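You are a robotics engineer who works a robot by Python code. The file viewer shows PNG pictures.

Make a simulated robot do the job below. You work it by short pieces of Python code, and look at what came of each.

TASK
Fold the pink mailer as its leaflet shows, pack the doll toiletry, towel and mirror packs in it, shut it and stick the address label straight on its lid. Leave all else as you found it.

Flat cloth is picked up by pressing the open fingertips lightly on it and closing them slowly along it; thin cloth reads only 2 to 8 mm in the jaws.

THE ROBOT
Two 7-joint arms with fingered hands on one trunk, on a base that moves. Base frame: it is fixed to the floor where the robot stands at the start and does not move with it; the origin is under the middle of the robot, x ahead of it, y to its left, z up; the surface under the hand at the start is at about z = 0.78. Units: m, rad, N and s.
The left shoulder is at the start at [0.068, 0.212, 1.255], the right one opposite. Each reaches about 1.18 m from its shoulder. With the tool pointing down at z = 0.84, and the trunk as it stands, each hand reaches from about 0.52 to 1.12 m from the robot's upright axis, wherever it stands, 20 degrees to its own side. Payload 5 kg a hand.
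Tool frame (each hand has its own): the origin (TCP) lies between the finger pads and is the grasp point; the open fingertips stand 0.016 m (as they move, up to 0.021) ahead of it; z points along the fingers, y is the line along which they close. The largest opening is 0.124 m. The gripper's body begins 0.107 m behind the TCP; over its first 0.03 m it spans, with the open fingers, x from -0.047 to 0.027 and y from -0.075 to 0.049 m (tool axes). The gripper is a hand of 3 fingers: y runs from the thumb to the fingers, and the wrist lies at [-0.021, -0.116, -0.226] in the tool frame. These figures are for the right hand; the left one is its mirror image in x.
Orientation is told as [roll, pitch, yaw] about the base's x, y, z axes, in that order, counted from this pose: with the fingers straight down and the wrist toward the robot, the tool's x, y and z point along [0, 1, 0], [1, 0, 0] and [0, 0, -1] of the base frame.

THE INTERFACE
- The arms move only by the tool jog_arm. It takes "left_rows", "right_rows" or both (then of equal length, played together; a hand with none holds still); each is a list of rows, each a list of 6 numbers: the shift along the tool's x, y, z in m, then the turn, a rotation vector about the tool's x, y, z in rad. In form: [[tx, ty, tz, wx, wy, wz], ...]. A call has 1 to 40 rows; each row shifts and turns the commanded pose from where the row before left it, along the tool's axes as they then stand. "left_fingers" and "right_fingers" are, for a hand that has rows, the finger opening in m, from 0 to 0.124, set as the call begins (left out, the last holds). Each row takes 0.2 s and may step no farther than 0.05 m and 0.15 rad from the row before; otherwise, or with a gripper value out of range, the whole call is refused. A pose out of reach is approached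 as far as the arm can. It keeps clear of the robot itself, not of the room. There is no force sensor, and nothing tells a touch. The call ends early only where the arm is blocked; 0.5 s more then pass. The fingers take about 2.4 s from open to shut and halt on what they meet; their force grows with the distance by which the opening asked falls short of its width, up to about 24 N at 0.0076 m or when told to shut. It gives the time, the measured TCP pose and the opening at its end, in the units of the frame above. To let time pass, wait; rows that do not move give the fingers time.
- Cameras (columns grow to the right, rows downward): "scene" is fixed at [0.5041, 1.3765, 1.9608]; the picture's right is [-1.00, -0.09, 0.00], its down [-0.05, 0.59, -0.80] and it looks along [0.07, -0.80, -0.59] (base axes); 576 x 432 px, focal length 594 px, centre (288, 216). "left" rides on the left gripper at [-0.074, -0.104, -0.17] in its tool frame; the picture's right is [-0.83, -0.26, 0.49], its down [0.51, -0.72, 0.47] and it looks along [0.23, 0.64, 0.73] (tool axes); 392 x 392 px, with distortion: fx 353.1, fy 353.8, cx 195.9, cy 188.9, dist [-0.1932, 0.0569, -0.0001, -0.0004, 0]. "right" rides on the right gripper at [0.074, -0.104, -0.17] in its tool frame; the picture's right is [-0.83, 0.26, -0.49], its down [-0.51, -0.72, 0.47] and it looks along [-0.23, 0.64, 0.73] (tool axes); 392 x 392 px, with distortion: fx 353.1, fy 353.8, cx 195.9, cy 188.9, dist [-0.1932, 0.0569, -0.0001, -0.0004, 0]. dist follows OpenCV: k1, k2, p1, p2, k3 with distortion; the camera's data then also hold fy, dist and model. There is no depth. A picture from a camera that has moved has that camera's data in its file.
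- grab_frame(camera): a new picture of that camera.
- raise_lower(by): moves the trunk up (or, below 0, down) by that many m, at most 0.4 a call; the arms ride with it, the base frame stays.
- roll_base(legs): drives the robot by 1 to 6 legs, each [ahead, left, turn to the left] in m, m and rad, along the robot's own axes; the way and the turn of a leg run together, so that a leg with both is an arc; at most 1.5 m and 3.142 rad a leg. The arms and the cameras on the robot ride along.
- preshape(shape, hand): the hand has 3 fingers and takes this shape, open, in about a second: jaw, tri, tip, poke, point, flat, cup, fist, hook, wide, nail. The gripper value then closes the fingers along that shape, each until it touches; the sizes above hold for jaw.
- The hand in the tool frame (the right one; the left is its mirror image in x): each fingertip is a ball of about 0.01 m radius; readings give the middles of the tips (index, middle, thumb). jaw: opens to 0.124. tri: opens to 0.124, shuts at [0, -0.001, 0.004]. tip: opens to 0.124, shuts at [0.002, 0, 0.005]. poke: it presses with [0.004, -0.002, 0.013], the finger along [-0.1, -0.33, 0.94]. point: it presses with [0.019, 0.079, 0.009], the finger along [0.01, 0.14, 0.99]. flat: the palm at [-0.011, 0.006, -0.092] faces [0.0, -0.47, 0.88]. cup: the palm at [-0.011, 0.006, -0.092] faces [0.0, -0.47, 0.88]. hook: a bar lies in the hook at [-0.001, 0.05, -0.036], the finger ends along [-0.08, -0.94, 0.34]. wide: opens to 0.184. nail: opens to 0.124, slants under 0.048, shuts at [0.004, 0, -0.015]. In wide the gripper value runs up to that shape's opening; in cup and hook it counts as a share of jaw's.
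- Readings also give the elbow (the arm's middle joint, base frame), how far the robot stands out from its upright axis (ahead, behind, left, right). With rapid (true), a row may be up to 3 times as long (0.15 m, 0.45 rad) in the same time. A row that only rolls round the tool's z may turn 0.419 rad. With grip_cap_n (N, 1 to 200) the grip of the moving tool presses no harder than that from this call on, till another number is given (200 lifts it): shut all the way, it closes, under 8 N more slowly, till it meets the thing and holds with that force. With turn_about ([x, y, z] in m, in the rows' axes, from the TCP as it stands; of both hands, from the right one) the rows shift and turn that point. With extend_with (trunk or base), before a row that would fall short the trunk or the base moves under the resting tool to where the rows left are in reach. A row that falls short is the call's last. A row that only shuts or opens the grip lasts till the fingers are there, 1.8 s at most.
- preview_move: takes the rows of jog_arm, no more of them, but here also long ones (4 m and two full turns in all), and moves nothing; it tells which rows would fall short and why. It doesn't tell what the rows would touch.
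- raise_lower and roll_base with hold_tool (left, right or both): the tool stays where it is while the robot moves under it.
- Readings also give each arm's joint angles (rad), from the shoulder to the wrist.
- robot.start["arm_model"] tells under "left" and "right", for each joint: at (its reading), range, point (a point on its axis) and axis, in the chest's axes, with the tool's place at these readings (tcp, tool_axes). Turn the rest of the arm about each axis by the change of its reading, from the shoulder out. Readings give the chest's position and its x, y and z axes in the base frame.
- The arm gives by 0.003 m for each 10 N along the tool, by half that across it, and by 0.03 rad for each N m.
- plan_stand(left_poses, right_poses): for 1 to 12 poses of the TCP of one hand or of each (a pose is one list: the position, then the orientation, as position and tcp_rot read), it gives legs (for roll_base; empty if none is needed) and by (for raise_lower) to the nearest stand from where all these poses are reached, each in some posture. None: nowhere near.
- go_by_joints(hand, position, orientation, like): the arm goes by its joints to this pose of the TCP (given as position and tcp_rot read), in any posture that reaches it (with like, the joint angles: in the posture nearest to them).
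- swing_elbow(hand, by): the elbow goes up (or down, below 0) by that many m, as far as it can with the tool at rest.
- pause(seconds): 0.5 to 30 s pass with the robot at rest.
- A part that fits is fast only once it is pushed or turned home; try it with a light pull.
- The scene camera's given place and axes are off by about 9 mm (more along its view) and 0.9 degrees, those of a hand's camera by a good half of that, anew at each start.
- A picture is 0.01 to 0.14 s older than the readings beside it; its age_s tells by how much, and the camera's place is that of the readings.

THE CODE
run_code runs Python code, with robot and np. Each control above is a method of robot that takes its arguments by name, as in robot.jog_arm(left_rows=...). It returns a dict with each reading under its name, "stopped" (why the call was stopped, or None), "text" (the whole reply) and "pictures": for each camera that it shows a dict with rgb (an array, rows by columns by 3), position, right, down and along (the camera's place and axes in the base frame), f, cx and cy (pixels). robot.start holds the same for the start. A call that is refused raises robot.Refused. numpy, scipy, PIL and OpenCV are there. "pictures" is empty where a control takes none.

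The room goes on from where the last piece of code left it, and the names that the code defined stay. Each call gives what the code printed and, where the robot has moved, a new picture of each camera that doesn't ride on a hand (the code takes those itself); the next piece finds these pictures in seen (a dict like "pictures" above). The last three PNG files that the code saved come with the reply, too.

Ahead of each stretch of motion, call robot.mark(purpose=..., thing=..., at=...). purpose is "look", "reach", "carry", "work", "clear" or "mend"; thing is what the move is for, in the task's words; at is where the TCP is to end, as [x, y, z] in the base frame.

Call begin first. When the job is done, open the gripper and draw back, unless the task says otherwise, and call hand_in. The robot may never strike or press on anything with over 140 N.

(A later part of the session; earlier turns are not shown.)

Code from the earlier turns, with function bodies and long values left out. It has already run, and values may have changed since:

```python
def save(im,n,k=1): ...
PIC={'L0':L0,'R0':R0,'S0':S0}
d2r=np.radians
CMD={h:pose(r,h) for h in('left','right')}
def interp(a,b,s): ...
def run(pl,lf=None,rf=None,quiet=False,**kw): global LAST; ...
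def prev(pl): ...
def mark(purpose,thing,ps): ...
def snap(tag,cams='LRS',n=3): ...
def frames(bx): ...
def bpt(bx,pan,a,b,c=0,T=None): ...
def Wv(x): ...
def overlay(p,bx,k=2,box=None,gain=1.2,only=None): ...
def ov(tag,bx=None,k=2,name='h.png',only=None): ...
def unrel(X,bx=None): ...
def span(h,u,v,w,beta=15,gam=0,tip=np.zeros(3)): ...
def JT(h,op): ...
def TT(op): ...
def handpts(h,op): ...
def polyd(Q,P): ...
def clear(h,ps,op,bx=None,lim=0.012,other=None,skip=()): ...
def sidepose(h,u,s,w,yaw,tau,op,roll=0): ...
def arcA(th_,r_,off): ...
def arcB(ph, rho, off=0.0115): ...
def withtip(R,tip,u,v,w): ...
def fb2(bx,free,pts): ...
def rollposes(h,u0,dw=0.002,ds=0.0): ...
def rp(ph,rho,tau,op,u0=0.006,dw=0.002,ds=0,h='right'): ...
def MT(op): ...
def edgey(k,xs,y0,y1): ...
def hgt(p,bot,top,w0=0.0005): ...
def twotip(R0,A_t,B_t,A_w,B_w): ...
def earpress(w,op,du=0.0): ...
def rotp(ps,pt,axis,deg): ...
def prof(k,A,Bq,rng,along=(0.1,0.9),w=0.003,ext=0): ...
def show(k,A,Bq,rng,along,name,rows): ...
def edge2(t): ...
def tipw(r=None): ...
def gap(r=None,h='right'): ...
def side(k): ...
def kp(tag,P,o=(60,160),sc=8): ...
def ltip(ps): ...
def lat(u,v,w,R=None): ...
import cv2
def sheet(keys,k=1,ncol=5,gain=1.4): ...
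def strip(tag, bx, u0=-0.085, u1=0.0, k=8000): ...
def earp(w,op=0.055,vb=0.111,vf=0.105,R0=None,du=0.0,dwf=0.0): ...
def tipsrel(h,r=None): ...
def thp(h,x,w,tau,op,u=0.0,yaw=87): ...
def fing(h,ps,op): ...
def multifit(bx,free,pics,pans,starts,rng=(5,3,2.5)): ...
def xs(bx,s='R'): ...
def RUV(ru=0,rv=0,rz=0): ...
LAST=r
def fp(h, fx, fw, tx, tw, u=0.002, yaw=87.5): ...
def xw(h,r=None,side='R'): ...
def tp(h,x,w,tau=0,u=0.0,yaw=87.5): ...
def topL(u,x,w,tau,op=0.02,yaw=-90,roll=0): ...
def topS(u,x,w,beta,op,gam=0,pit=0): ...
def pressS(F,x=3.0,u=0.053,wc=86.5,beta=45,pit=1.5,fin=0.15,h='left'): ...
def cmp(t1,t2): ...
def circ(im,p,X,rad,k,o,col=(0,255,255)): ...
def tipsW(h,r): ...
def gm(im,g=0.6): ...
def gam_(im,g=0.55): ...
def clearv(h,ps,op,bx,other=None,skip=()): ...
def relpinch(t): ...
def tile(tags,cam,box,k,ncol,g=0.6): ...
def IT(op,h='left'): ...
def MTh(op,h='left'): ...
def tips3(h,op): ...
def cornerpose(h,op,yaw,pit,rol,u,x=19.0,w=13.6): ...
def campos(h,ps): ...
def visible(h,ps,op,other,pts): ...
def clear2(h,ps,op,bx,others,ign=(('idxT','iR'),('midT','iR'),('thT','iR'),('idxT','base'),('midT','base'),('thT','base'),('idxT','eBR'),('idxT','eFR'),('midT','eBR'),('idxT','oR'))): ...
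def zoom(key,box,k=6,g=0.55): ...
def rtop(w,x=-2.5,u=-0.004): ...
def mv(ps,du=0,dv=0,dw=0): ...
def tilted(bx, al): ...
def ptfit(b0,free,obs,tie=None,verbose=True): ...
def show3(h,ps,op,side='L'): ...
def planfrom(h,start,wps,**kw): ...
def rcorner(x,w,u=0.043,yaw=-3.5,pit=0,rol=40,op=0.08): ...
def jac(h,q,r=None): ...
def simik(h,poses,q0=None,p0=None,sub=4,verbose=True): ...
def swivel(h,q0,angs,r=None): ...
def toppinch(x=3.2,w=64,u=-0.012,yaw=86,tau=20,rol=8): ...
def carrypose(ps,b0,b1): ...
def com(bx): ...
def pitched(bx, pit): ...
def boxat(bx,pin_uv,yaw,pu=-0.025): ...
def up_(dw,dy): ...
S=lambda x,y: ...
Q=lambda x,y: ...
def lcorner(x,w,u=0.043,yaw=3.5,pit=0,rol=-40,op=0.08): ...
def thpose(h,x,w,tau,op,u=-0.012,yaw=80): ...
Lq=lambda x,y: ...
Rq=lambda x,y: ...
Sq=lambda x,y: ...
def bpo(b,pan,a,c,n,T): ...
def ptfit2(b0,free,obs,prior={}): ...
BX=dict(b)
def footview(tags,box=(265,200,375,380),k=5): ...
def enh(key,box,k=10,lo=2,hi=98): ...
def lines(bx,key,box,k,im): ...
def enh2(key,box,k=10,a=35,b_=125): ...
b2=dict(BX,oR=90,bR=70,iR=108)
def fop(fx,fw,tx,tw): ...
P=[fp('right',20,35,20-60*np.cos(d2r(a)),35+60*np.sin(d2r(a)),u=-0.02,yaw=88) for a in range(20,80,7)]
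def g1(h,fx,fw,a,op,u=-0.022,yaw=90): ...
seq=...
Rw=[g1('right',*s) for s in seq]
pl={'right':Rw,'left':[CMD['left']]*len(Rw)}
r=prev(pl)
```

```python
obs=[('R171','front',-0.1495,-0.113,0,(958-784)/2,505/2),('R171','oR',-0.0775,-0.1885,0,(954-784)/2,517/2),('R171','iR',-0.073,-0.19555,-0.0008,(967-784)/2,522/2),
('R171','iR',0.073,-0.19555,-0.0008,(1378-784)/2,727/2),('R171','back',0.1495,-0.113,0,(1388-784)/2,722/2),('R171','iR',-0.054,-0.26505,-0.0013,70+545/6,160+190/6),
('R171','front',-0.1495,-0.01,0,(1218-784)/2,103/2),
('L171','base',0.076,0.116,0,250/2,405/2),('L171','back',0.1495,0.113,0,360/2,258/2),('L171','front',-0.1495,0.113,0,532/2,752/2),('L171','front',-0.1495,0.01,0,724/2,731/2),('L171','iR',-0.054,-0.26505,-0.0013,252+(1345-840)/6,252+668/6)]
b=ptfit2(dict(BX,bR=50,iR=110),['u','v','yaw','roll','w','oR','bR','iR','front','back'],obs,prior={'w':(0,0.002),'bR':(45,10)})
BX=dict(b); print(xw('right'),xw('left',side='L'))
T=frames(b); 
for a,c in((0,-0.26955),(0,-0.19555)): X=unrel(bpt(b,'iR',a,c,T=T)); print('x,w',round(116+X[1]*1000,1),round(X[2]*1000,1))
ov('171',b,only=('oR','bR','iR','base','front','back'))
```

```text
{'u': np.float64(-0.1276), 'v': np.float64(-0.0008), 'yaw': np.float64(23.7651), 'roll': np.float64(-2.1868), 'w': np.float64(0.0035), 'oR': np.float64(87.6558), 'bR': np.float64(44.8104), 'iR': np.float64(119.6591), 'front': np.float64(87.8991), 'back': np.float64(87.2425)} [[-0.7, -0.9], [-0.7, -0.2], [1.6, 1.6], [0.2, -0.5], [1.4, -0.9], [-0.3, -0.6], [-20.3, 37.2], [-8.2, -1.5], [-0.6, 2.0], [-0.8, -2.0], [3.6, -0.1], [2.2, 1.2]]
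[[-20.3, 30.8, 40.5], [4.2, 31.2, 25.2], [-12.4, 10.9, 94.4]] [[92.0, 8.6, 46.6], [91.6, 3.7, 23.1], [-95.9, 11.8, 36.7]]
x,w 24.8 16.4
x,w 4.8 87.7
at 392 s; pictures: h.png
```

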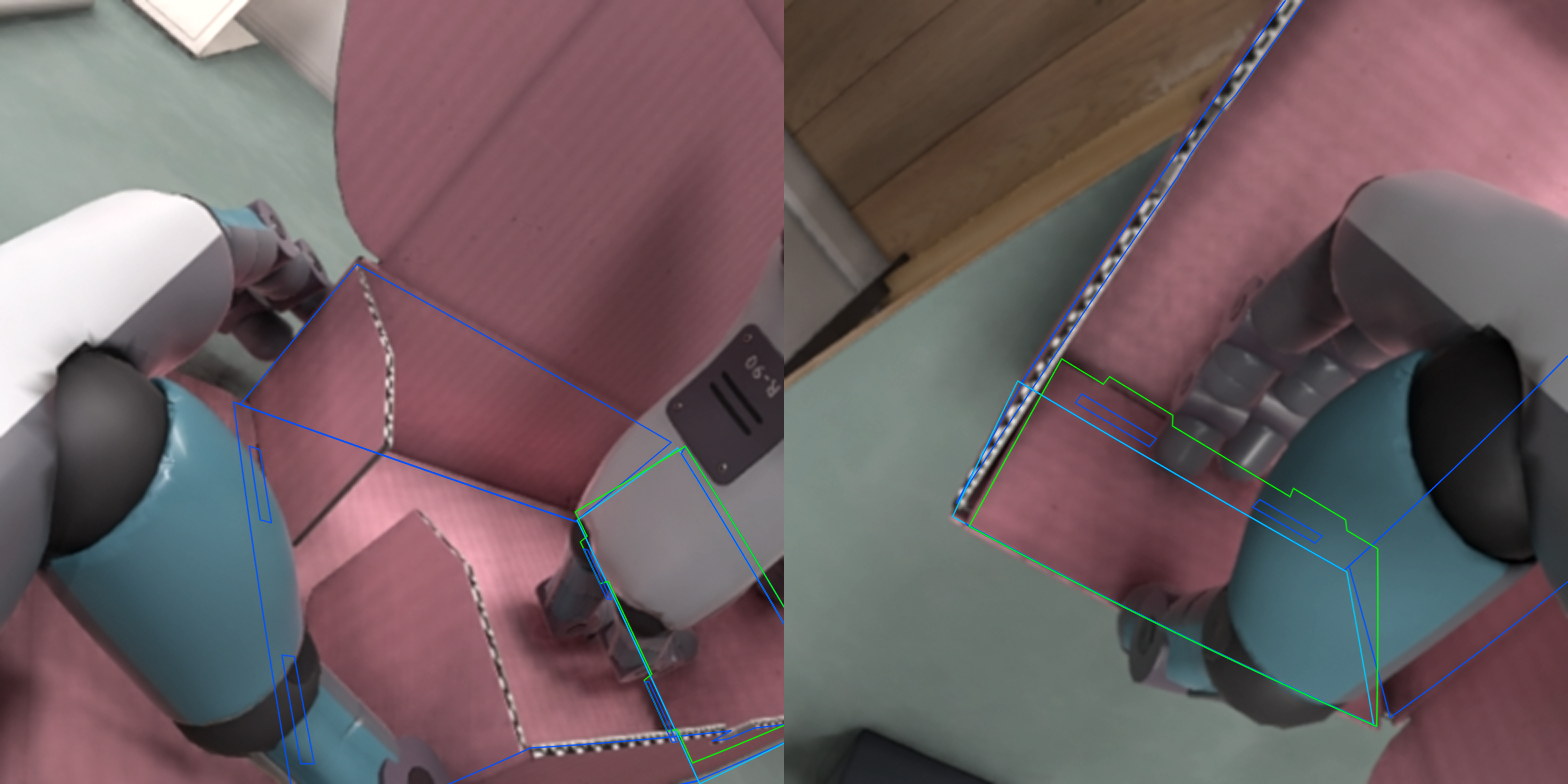

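```python
BX.update(roll=0,w=0)
print(show3('right',CMD['right'],0.046,'R'))
Rw=[g1('right',31,35,69,0.05,-0.015,90),g1('right',31.5,32,68,0.052,-0.015,90),g1('right',31.5,32,67,0.052,-0.015,90)]
for p in Rw: print(show3('right',p,0.052,'R'),clear('right',p,0.052,other=(CMD['left'],0.166)))
pl={'right':Rw,'left':[CMD['left']]*len(Rw)}; r=prev(pl)
mark('mend','pink mailer right wall top',Rw[-1])
run(pl,rf=0.052); print(xw('right'),gap(),LAST['right_fingertips']); snap('172',n=6); ov('172',BX,only=('oR','bR','iR','base','front','back'))
```

```text
[[-24.0, 29.0, 38.0], [1.0, 29.0, 38.0], [-14.0, 7.0, 101.0]]
[[-24.0, 31.0, 35.0], [1.0, 31.0, 35.0], [-15.0, 6.0, 102.0]] idxT-iR:2 thT-bR:12
[[-24.0, 31.0, 32.0], [1.0, 31.0, 32.0], [-15.0, 5.0, 100.0]] idxT-iR:2 thT-bR:9
[[-24.0, 31.0, 32.0], [1.0, 31.0, 32.0], [-15.0, 3.0, 99.0]] idxT-iR:2 thT-bR:8
every row is in reach
left fingertips at the last pose, as now bent (base frame): [[0.479, 0.012, 0.828], [0.478, 0.018, 0.804], [0.295, -0.02, 0.819]]
right fingertips at the last pose, as now bent (base frame): [[0.395, -0.198, 0.818], [0.419, -0.194, 0.802], [0.406, -0.218, 0.871]]
t 393.4 stopped None
right [-0.1042 -0.0935  0.0672] [113.1  65.6  -1. ] err mm [-1.2  0.3  0. ] deg 1.5 open 0.0551 elbow [-0.34 -0.25  0.53] q [-0.944, 2.531, 0.85, 1.766, -1.929, 1.292, 2.445]
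   tips [[-0.1158, -0.0874, 0.0319], [-0.0947, -0.0782, 0.0261], [-0.0968, -0.1099, 0.101]]
left [-0.1668  0.0871  0.0357] [ 25.5  -0.3 -74.9] err mm [-2.2 -1.3 -1.3] deg 0.4 open 0.1677 elbow [-0.68  0.55  0.03] q [0.578, 0.323, -0.771, 1.909, -0.4, -0.529, 2.138]
   tips [[-0.0869, 0.1348, 0.0467], [-0.0892, 0.1391, 0.0232], [-0.2582, 0.0562, 0.0383]]
EXTRA ["left joints allow a turn about the tool's z of: [5.236, -2.618]", "right joints allow a turn about the tool's z of: [0.524, -0.349]"]
[[-24.1, 31.9, 31.9], [-1.1, 31.9, 26.1], [-15.8, 3.7, 101.0]] 0.0535 [[0.0084, 0.0363, 0.0052], [-0.0146, 0.0417, 0.0078], [-0.0003, -0.0382, 0.0024]]
at 393 s; pictures: scene, h.png
```

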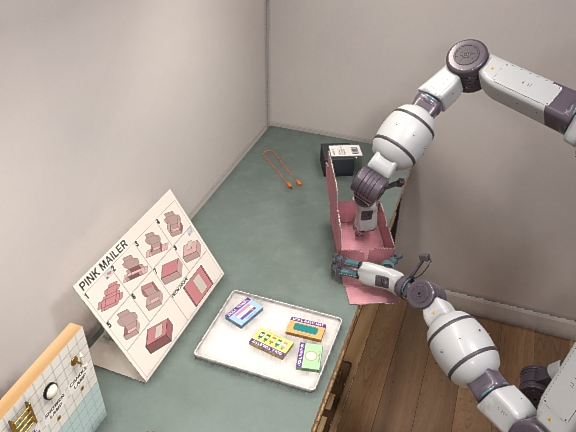

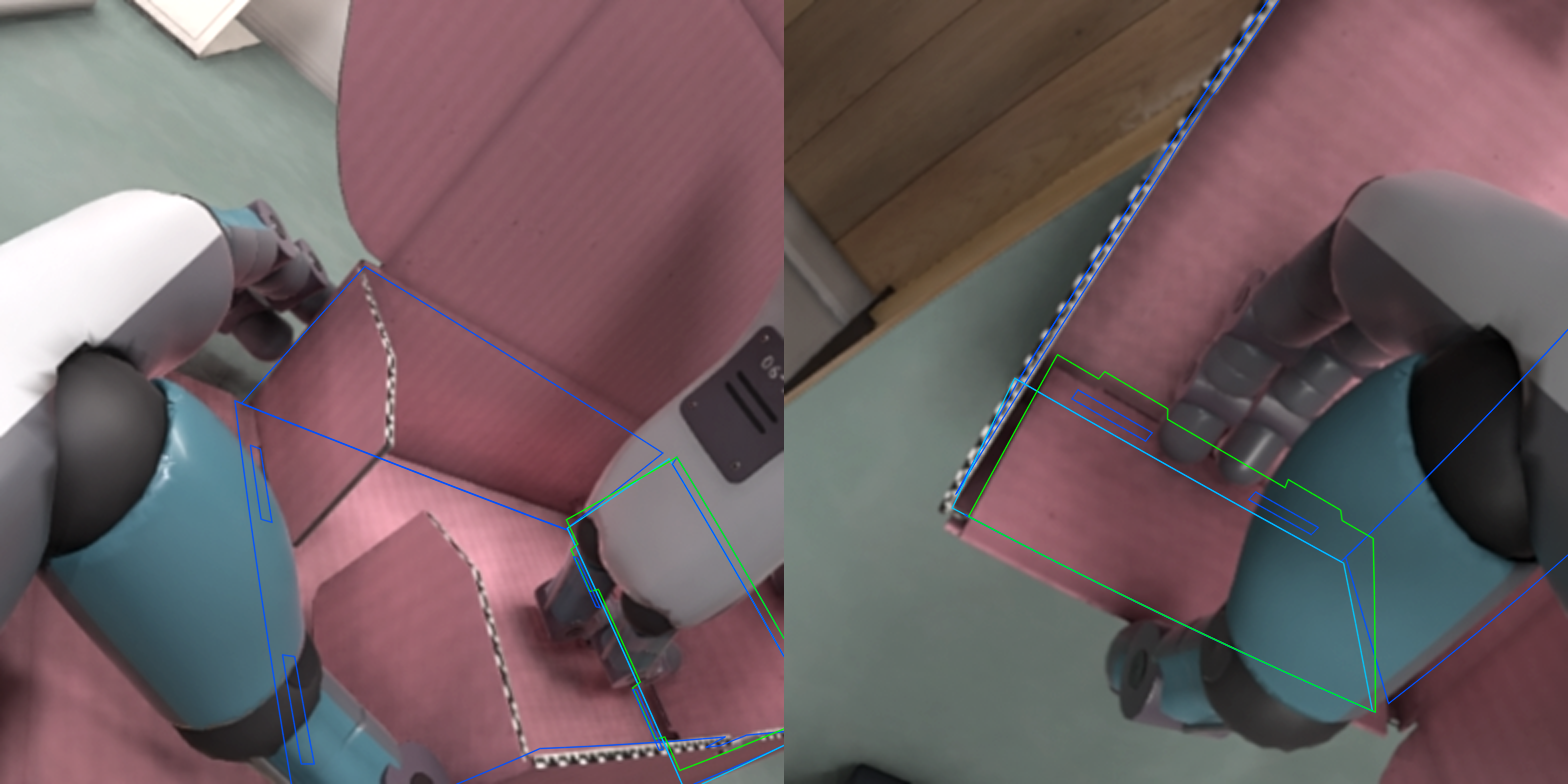

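```python
def grid(key,box,k=6,g=0.5,step=10):
    im=zoom(key,box,k,g).copy()
    for x in range(-(-box[0]//step)*step,box[2],step):
        X=int((x-box[0]+0.5)*k); cv2.line(im,(X,0),(X,8),(255,255,0),1); cv2.putText(im,str(x),(X-12,20),0,0.4,(255,255,0),1)
    for y in range(-(-box[1]//step)*step,box[3],step):
        Y=int((y-box[1]+0.5)*k); cv2.line(im,(0,Y),(8,Y),(255,255,0),1); cv2.putText(im,str(y),(10,Y+4),0,0.4,(255,255,0),1)
    return im
save(np.hstack([zoom('L172',(0,0,392,392),2,0.5),zoom('R172',(0,0,392,392),2,0.5)]),'a.png')
save(np.hstack([zoom('S170',(305,140,415,320),5,0.7),zoom('S172',(305,140,415,320),5,0.7),overlay(PIC['S172'],BX,5,box=(305,140,415,320))]),'b.png')
```

```text
at 393 s; pictures: a.png, b.png
```

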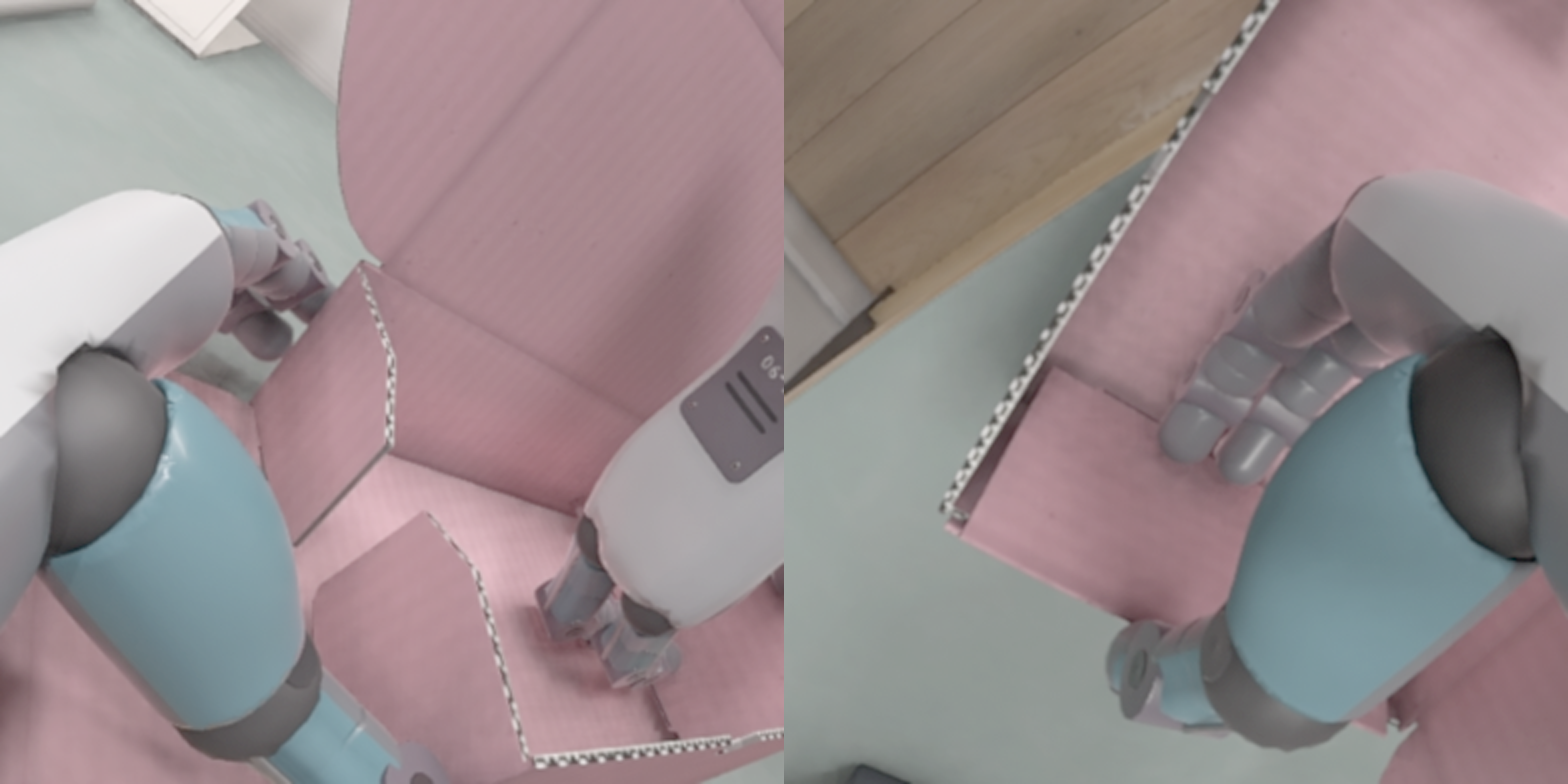

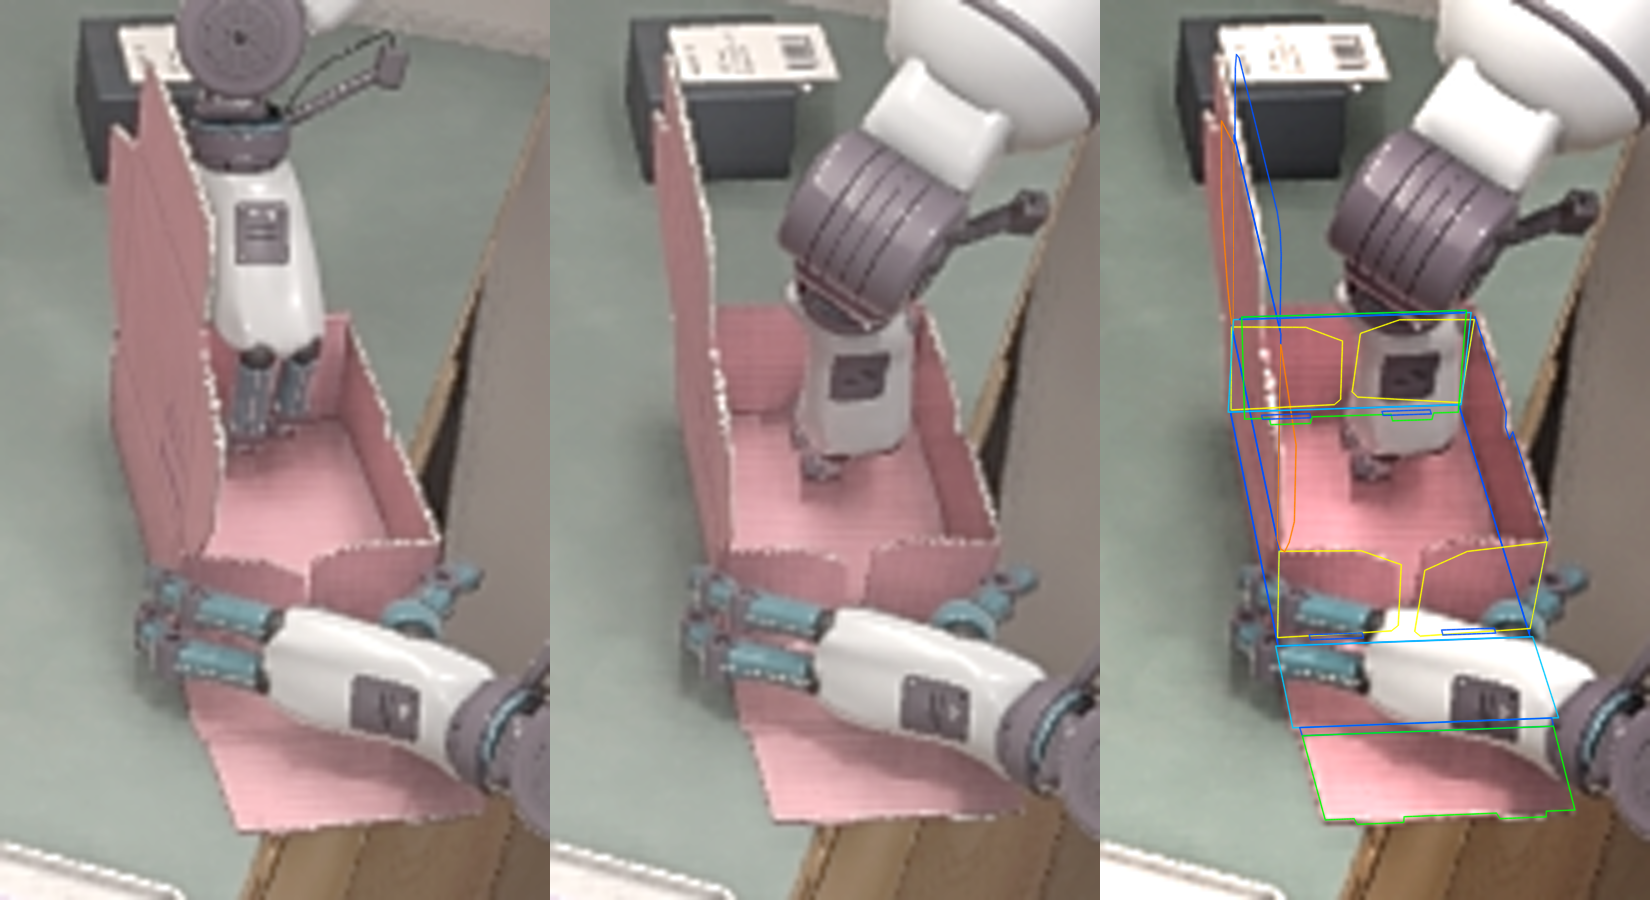

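```python
def O(key,sc,off,L): return [(key,p,a,c,n,(x-off[0]+0.5)/sc-0.5+(off[2] if len(off)>2 else 0),(y-off[1]+0.5)/sc-0.5+(off[3] if len(off)>2 else 0)) for p,a,c,n,x,y in L]
obs=O('R172',2,(784,0),[('front',-0.1495,-0.113,0,946,513),('oR',-0.0775,-0.1885,0,947,526),('iR',-0.073,-0.19555,-0.0008,963,535),('iR',0.073,-0.19555,-0.0008,1383,735),('back',0.1495,-0.113,0,1393,727),('iR',-0.0702,-0.26505,-0.0013,1055,367)])
obs+=O('L172',2,(0,0),[('back',0.1495,0.113,0,362,262),('front',-0.1495,0.113,0,535,763),('front',-0.1495,0.01,0,730,741),('back',0.080,0.113,0,252,405),('iR',-0.054,-0.26505,-0.0013,677,735)])
obs+=O('S172',5,(550,0,305,140),[('iL',0.0702,0.26505,0,775,820),('front',-0.1495,0.113,0,997,541),('back',0.1495,0.113,0,730,549)])
b=ptfit2(BX,['u','v','yaw','roll','pitch','w','oR','bR','iR','front','back'],obs,prior={'w':(0,0.004),'bR':(55,12),'pitch':(0,1)})
T=frames(b); BN=b
BX=dict(b)
for pan,a,c in(('iR',0,-0.26955),('iR',0,-0.19555),('oR',0,-0.116),('oL',0,0.116)): X=unrel(bpt(b,pan,a,c,T=T)); print(pan,'x,w',round(116+X[1]*1000,1),round(X[2]*1000,1))
print(xw('right'),xw('left',side='L'))
```

```text
{'u': np.float64(-0.1253), 'v': np.float64(-0.0047), 'yaw': np.float64(24.0361), 'roll': np.float64(-2.4246), 'pitch': np.float64(-0.4065), 'w': np.float64(0.0018), 'oR': np.float64(88.2706), 'bR': np.float64(39.499), 'iR': np.float64(122.876), 'front': np.float64(87.1237), 'back': np.float64(85.9514)} [[-0.0, -0.8], [-0.3, -0.0], [0.1, -0.1], [-0.5, -1.4], [1.8, 0.1], [0.1, 0.2], [1.1, 3.8], [-0.2, -0.1], [0.7, -0.7], [0.6, -0.2], [0.1, -2.6], [0.2, 1.6], [0.8, 0.5], [-0.3, 0.6]]
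iR x,w 27.1 16.0
iR x,w 5.5 86.8
oR x,w 0.1 8.9
oL x,w 231.9 -0.9
[[-25.0, 36.6, 31.9], [-2.0, 36.4, 26.1], [-16.8, 8.4, 101.0]] [[91.9, 4.2, 46.7], [91.5, -0.6, 23.2], [-96.6, 6.2, 38.3]]
at 393 s; pictures: none, as the robot has not moved
```

```python
BX.update(roll=0,w=0,pitch=0)
def g2(h,tx,tw,a,op,u=-0.015,yaw=90):
    d=op*1000+21; return fp(h,tx+d*np.cos(d2r(a)),tw-d*np.sin(d2r(a)),tx,tw,u=u,yaw=yaw)
Rw=[g2('right',6,98,64,0.048),g2('right',5.5,93,63,0.043),g2('right',5.5,89,63,0.041),g2('right',5.5,85,63,0.041)]
for p,o in zip(Rw,(0.048,0.043,0.041,0.041)): print(show3('right',p,o,'R'),clear('right',p,o,other=(CMD['left'],0.166)))
pl={'right':Rw,'left':[CMD['left']]*len(Rw)}; r=prev(pl)
mark('work','pink mailer right wall top',Rw[-1])
run(pl,rf=0.041); print(xw('right'),gap(),LAST['right_fingertips']); snap('173',n=6); ov('173',dict(BX,bR=70,iR=92),only=('oR','bR','iR','base','front','back'))
```

```text
[[-24.0, 35.0, 36.0], [1.0, 35.0, 36.0], [-15.0, 6.0, 98.0]] idxT-iR:6 thT-bR:7
[[-24.0, 34.0, 36.0], [1.0, 34.0, 36.0], [-15.0, 6.0, 93.0]] thT-iR:2 thT-bR:2 thT-oR:9
[[-24.0, 33.0, 34.0], [1.0, 33.0, 34.0], [-15.0, 6.0, 89.0]] thT-iR:-2 thT-bR:-2 thT-oR:5
[[-24.0, 33.0, 30.0], [1.0, 33.0, 30.0], [-15.0, 6.0, 85.0]] thT-iR:-5 thT-bR:-5 thT-oR:2 thT-eFR:9
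every row is in reach
left fingertips at the last pose, as now bent (base frame): [[0.479, 0.012, 0.828], [0.478, 0.018, 0.804], [0.293, -0.02, 0.819]]
right fingertips at the last pose, as now bent (base frame): [[0.396, -0.196, 0.805], [0.418, -0.193, 0.798], [0.409, -0.227, 0.871]]
t 394.8 stopped None
right [-0.103  -0.0936  0.0596] [114.1  62.1   0.1] err mm [-1.8  2.   0.4] deg 0.9 open 0.0455 elbow [-0.34 -0.26  0.52] q [-0.953, 2.505, 0.874, 1.751, -1.894, 1.262, 2.389]
   tips [[-0.1137, -0.0885, 0.037], [-0.0957, -0.0742, 0.0188], [-0.0967, -0.1089, 0.0826]]
left [-0.1667  0.0873  0.0356] [ 25.6  -0.2 -75.1] err mm [-2.1 -1.1 -1.4] deg 0.5 open 0.1674 elbow [-0.68  0.55  0.02] q [0.581, 0.325, -0.771, 1.913, -0.398, -0.534, 2.136]
   tips [[-0.0869, 0.1352, 0.0465], [-0.0892, 0.1394, 0.023], [-0.2568, 0.0558, 0.0384]]
EXTRA ["left joints allow a turn about the tool's z of: [5.236, -2.618]", "right joints allow a turn about the tool's z of: [0.524, -0.524]"]
[[-23.6, 34.8, 37.0], [-1.3, 40.5, 18.8], [-16.3, 9.2, 82.6]] 0.0313 [[0.0077, 0.0242, 0.0026], [-0.0146, 0.0429, 0.0061], [0.0005, -0.0281, 0.0038]]
at 395 s; pictures: scene, h.png
```

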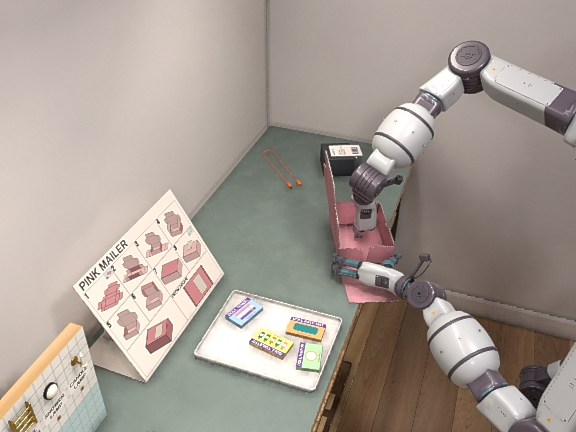

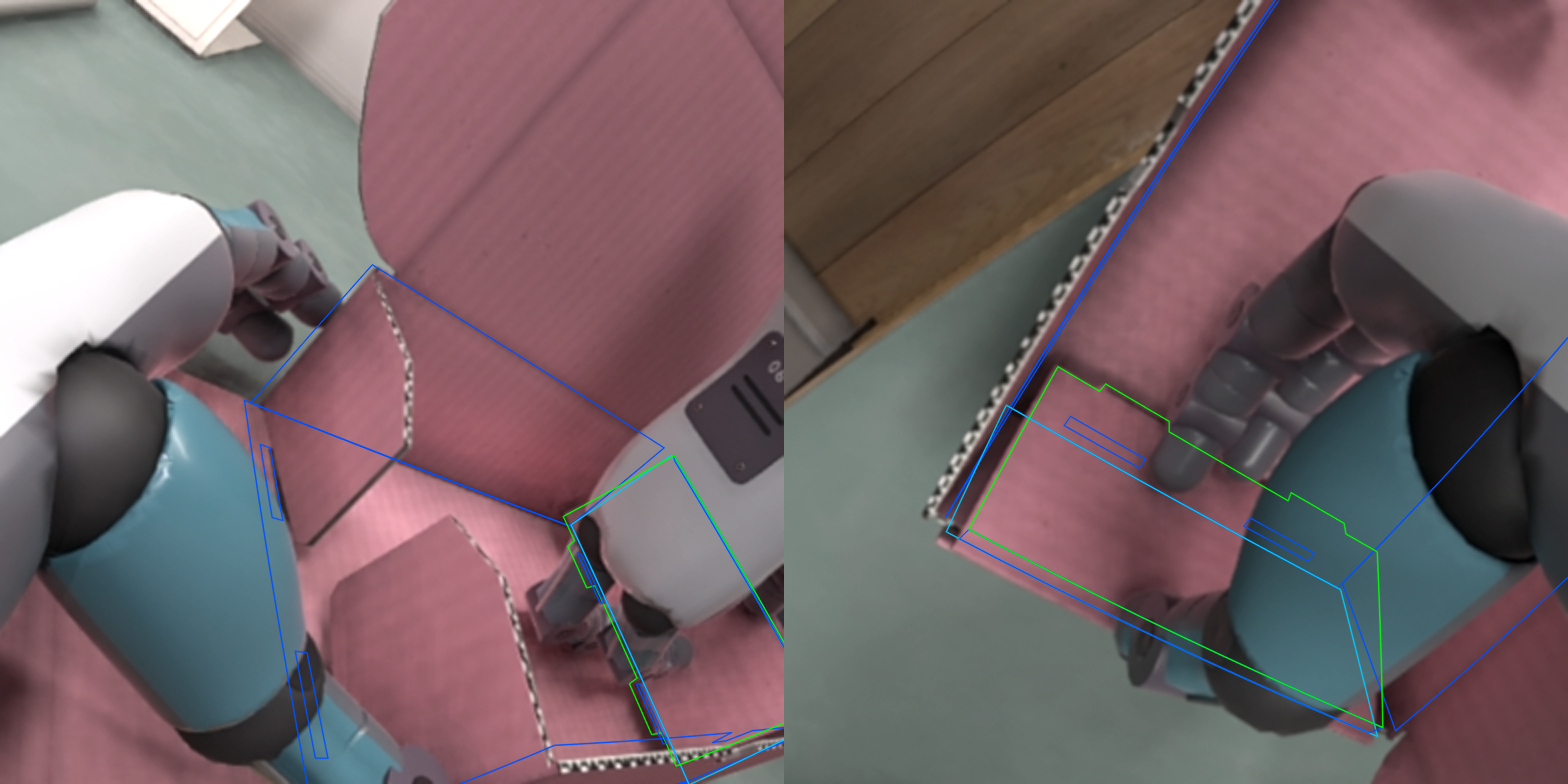

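```python
save(np.hstack([zoom('L173',(0,0,392,392),2,0.5),zoom('R173',(0,0,392,392),2,0.5)]),'a.png')
obs=O('R173',2,(784,0),[('front',-0.1495,-0.113,0,929,516),('oR',-0.0775,-0.1885,0,939,541),('iR',-0.073,-0.19555,-0.0008,959,543),('iR',0.073,-0.19555,-0.0008,1374,738),('back',0.1495,-0.113,0,1391,737),('iR',-0.0702,-0.26505,-0.0013,1053,369)])
obs+=O('L173',2,(0,0),[('back',0.1495,0.113,0,376,270),('front',-0.1495,0.113,0,560,768),('front',-0.1495,0.01,0,738,752),('back',0.080,0.113,0,264,405)])
b=ptfit2(dict(BX,bR=65,iR=95),['u','v','yaw','roll','w','oR','bR','iR','front','back'],obs,prior={'w':(0,0.001),'bR':(60,12),'roll':(0,1)})
T=frames(b); BX=dict(b)
for pan,a,c in(('iR',0,-0.26955),('iR',0,-0.19555),('oR',0,-0.116),('oL',0,0.116)): X=unrel(bpt(b,pan,a,c,T=T)); print(pan,'x,w',round(116+X[1]*1000,1),round(X[2]*1000,1))
print(xw('right'),xw('left',side='L'))
save(overlay(PIC['S173'],BX,5,box=(305,140,415,320)),'b.png')
```

```text
{'u': np.float64(-0.1246), 'v': np.float64(-0.0081), 'yaw': np.float64(23.9924), 'roll': np.float64(-0.4705), 'w': np.float64(-0.0011), 'oR': np.float64(87.1308), 'bR': np.float64(58.2188), 'iR': np.float64(101.3376), 'front': np.float64(84.4514), 'back': np.float64(85.247)} [[-0.2, -0.1], [-0.5, -0.2], [-0.2, -0.4], [-0.1, 0.1], [0.1, 0.5], [0.8, 0.5], [0.2, 0.3], [0.3, 0.4], [-0.3, -2.2], [-1.2, -0.6]]
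iR x,w 31.5 10.3
iR x,w 2.8 78.5
oR x,w 0.0 2.1
oL x,w 232.0 0.2
[[-22.7, 38.1, 37.0], [-0.4, 43.8, 18.8], [-15.5, 12.6, 82.6]] [[92.8, 0.4, 46.5], [92.4, -4.4, 23.0], [-94.8, 3.9, 38.4]]
at 395 s; pictures: a.png, b.png
```

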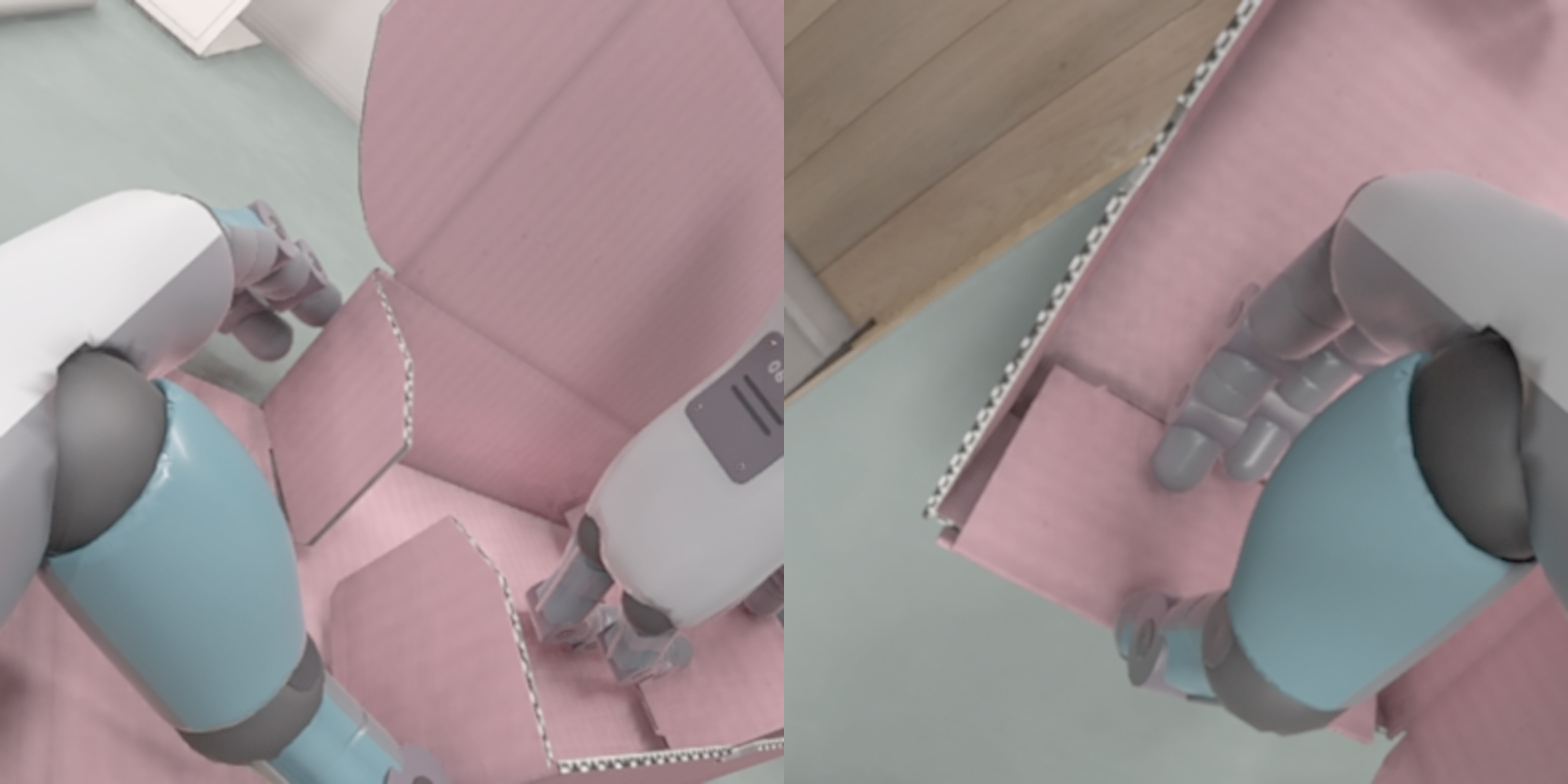

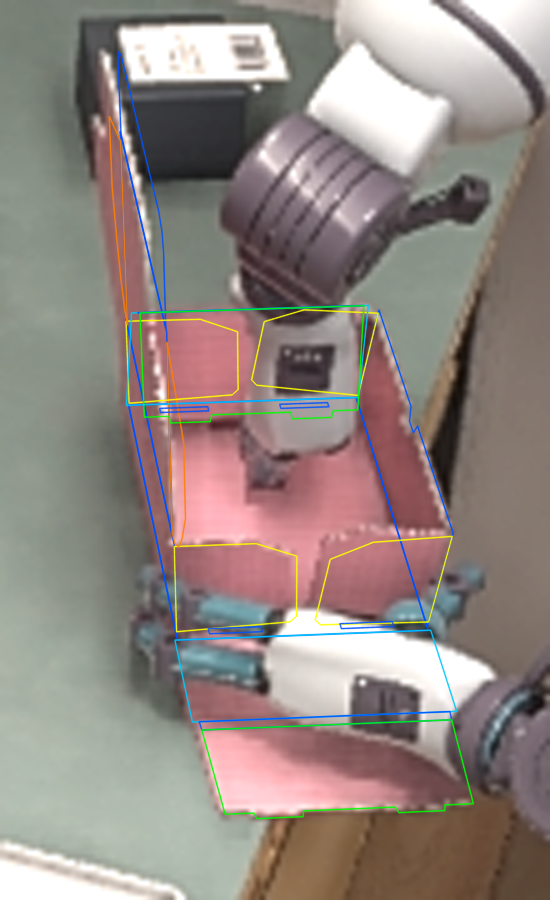

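```python
BX.update(roll=0,w=0,back=84)
bu=dict(BX,front=90,back=90)
for gam in (-8,-4,0,4,8):
  for v in (0.09,0.084):
    ps=span('left',0.0,v,0.038,15,gam)
    print(gam,v,'open:',clear('left',ps,0.184,lim=0.009),'| shut:',clear('left',ps,0.162,bx=bu,lim=0.008),show3('left',ps,0.162))
print(show3('left',CMD['left'],0.166))
```

```text
-8 0.09 open: th-front:-4 th-eFL:-4 idxT-back:7 idxT-eBL:7 | shut: th-front:-8 th-eFL:-8 idxT-eBL:0 idxT-back:0 [[89.0, 8.0, 49.0], [88.0, 1.0, 25.0], [-92.0, 30.0, 40.0]]
-8 0.084 open: th-front:-6 th-eFL:-6 idxT-back:5 idxT-eBL:5 | shut: th-front:-11 th-eFL:-11 idxT-back:-1 idxT-eBL:-1 [[89.0, 14.0, 49.0], [88.0, 7.0, 25.0], [-92.0, 36.0, 40.0]]
-4 0.09 open: th-front:-1 th-eFL:-1 idxT-back:7 idxT-eBL:7 | shut: th-front:-7 th-eFL:-7 idxT-back:1 idxT-eBL:1 [[90.0, 14.0, 49.0], [90.0, 7.0, 25.0], [-92.0, 23.0, 40.0]]
-4 0.084 open: th-front:-6 th-eFL:-6 idxT-back:5 idxT-eBL:5 | shut: th-front:-10 th-eFL:-10 idx-eBL:-1 idx-back:-1 [[90.0, 20.0, 49.0], [90.0, 13.0, 25.0], [-92.0, 29.0, 40.0]]
0 0.09 open: th-front:1 th-eFL:1 idxT-back:7 idxT-eBL:7 | shut: th-front:-7 th-eFL:-7 idx-eBL:1 idx-back:1 [[91.0, 20.0, 49.0], [91.0, 14.0, 25.0], [-91.0, 17.0, 40.0]]
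0 0.084 open: th-front:-3 th-eFL:-3 idx-back:4 idx-eBL:4 | shut: th-eFL:-8 th-front:-8 idx-back:-1 idx-eBL:-1 [[91.0, 26.0, 49.0], [91.0, 20.0, 25.0], [-91.0, 23.0, 40.0]]
4 0.09 open: thT-front:5 thT-eFL:5 idx-eBL:6 idx-back:6 | shut: th-front:-4 th-eFL:-4 idx-eBL:1 idx-back:1 [[91.0, 27.0, 49.0], [91.0, 20.0, 25.0], [-91.0, 11.0, 40.0]]
4 0.084 open: th-front:-0 th-eFL:-0 idx-back:3 idx-eBL:3 idx-wL:9 | shut: th-front:-8 th-eFL:-8 idx-eBL:-0 idx-back:-0 [[91.0, 33.0, 49.0], [91.0, 26.0, 25.0], [-91.0, 17.0, 40.0]]
8 0.09 open: idx-back:5 idx-eBL:5 thT-front:8 thT-eFL:8 | shut: thT-front:-3 thT-eFL:-3 idx-back:2 idx-eBL:2 [[91.0, 33.0, 49.0], [92.0, 27.0, 25.0], [-89.0, 4.0, 40.0]]
8 0.084 open: idx-back:3 idx-eBL:3 thT-front:3 thT-eFL:3 idx-wL:7 | shut: th-front:-5 th-eFL:-5 idx-back:-0 idx-eBL:-0 idx-wL:7 [[91.0, 39.0, 49.0], [92.0, 33.0, 25.0], [-89.0, 10.0, 40.0]]
[[95.0, 2.0, 48.0], [95.0, -4.0, 24.0], [-91.0, 3.0, 40.0]]
at 395 s; pictures: none, as the robot has not moved
```

```python
SP=span('left',0.001,0.087,0.038,15,2)
mark('mend','pink mailer front and back walls',SP)
Lw=[CMD['left'],interp(CMD['left'],SP,0.15),interp(CMD['left'],SP,0.55),SP]
pl={'left':Lw,'right':[CMD['right']]*4}; prev(pl); run(pl,lf=0.184,quiet=True)
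pl={'left':[SP]*3,'right':[CMD['right']]*3}
run(pl,lf=0.163)
print(xw('left',side='L'),xw('right'))
snap('174',n=6); ov('174',dict(BX,front=90,back=90),only=('oR','bR','iR','base','front','back'))
```

```text
every row is in reach
left fingertips at the last pose, as now bent (base frame): [[0.481, -0.01, 0.829], [0.481, -0.005, 0.805], [0.295, -0.033, 0.82]]
right fingertips at the last pose, as now bent (base frame): [[0.396, -0.2, 0.816], [0.418, -0.191, 0.798], [0.407, -0.222, 0.863]]
t 398.7 stopped None
left [-0.1597  0.0709  0.0366] [ 22.4  -0.4 -75.1] err mm [-0.6 -0.9 -1.4] deg 0.6 open 0.1626 elbow [-0.66  0.55  0.03] q [0.634, 0.328, -0.806, 1.878, -0.342, -0.504, 2.117]
   tips [[-0.0782, 0.1125, 0.0482], [-0.0797, 0.1168, 0.0237], [-0.2477, 0.0438, 0.0376]]
right [-0.1019 -0.0953  0.0603] [113.8  62.9  -0.2] err mm [-0.8  0.4  1.1] deg 0.2 open 0.0404 elbow [-0.34 -0.26  0.52] q [-0.955, 2.51, 0.869, 1.751, -1.904, 1.267, 2.403]
   tips [[-0.1132, -0.0906, 0.0313], [-0.0918, -0.0806, 0.0314], [-0.0948, -0.1118, 0.0871]]
EXTRA ["left joints allow a turn about the tool's z of: [5.236, -2.618]", "right joints allow a turn about the tool's z of: [0.524, -0.524]"]
[[91.5, 24.7, 48.2], [91.8, 20.2, 23.7], [-91.3, 18.5, 37.6]] [[-23.1, 36.0, 31.3], [0.5, 36.4, 31.4], [-14.9, 9.2, 87.1]]
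at 399 s; pictures: scene, h.png
```

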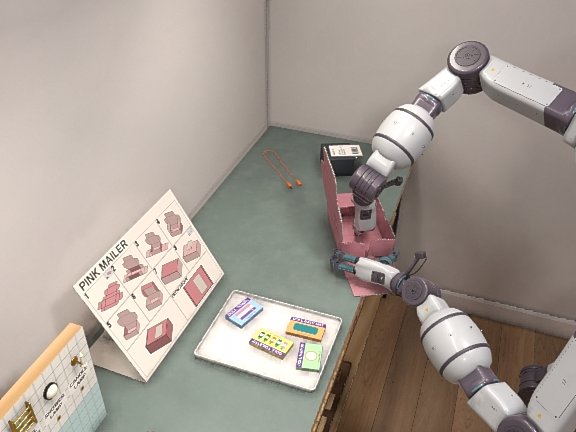

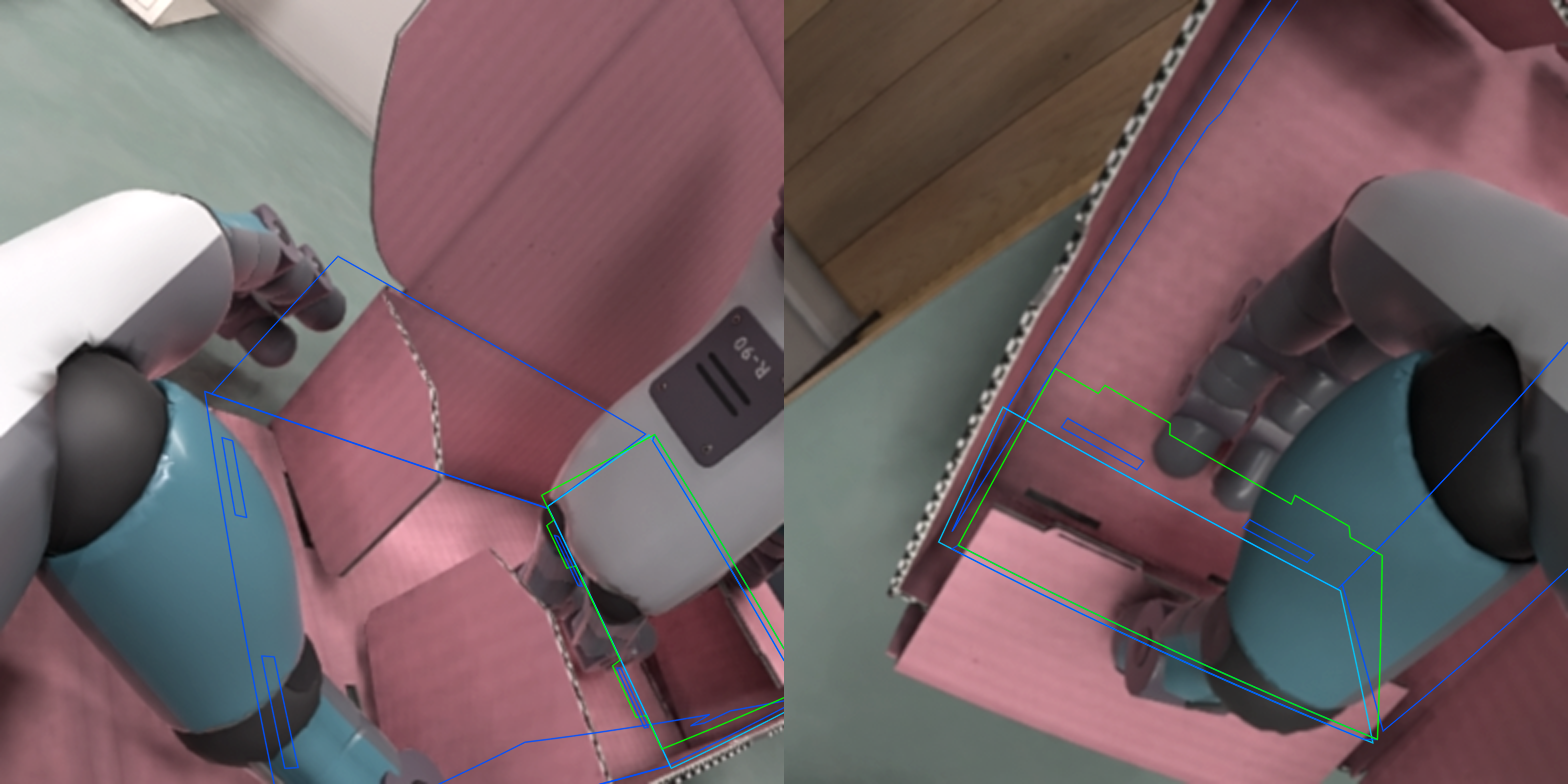

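```python
save(np.hstack([zoom('L174',(0,0,392,392),2,0.5),zoom('R174',(0,0,392,392),2,0.5)]),'a.png')
obs=O('R174',2,(784,0),[('front',-0.1495,-0.113,0,893,593),('oR',-0.0775,-0.1885,0,887,654),('iR',-0.073,-0.19555,-0.0013,897,665),('iR',-0.0702,-0.26505,-0.0013,990,507),('iR',0.0702,-0.26505,-0.0013,1407,690),('base',-0.054,-0.109,0.0013,1027,493),('base',-0.026,-0.109,0.0013,1100,524)])
obs+=O('L174',2,(0,0),[('back',0.1495,0.113,0,387,290),('back',0.080,0.113,0,275,425),('base',0.054,0.109,0.0013,287,474),('base',0.026,0.109,0.0013,310,546)])
b=ptfit2(dict(BX,v=-0.035,bR=55,iR=55,oR=75),['u','v','yaw','oR','bR','iR','front','back'],obs,prior={'bR':(55,8)})
T=frames(b); BX=dict(b)
for pan,a,c in(('iR',0,-0.26955),('iR',0,-0.19555),('oR',0,-0.1885)): X=unrel(bpt(b,pan,a,c,T=T)); print(pan,'x,w',round(116+X[1]*1000,1),round(X[2]*1000,1))
print(xw('right'),xw('left',side='L'))
save(np.hstack([zoom('S174',(305,130,415,310),5,0.7),overlay(PIC['S174'],BX,5,box=(305,130,415,310))]),'b.png')
ov('174',BX)
```

```text
{'u': np.float64(-0.1167), 'v': np.float64(-0.0348), 'yaw': np.float64(26.8506), 'oR': np.float64(66.6238), 'bR': np.float64(58.8674), 'iR': np.float64(57.0351), 'front': np.float64(84.0805), 'back': np.float64(84.5135)} [[-0.3, 0.5], [-0.0, -1.9], [-0.1, 0.1], [1.3, 0.5], [-0.3, -0.1], [3.9, -2.2], [0.4, -1.8], [2.8, -0.7], [-0.2, -0.4], [2.6, 2.6], [0.7, 0.3]]
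iR x,w 49.3 71.2
iR x,w -24.7 74.5
oR x,w -28.8 68.7
[[-22.1, 64.7, 31.3], [1.5, 63.9, 31.4], [-15.2, 37.5, 87.1]] [[100.9, 2.0, 48.2], [101.4, -2.6, 23.7], [-81.4, -13.3, 37.6]]
at 399 s; pictures: a.png, b.png, h.png
```

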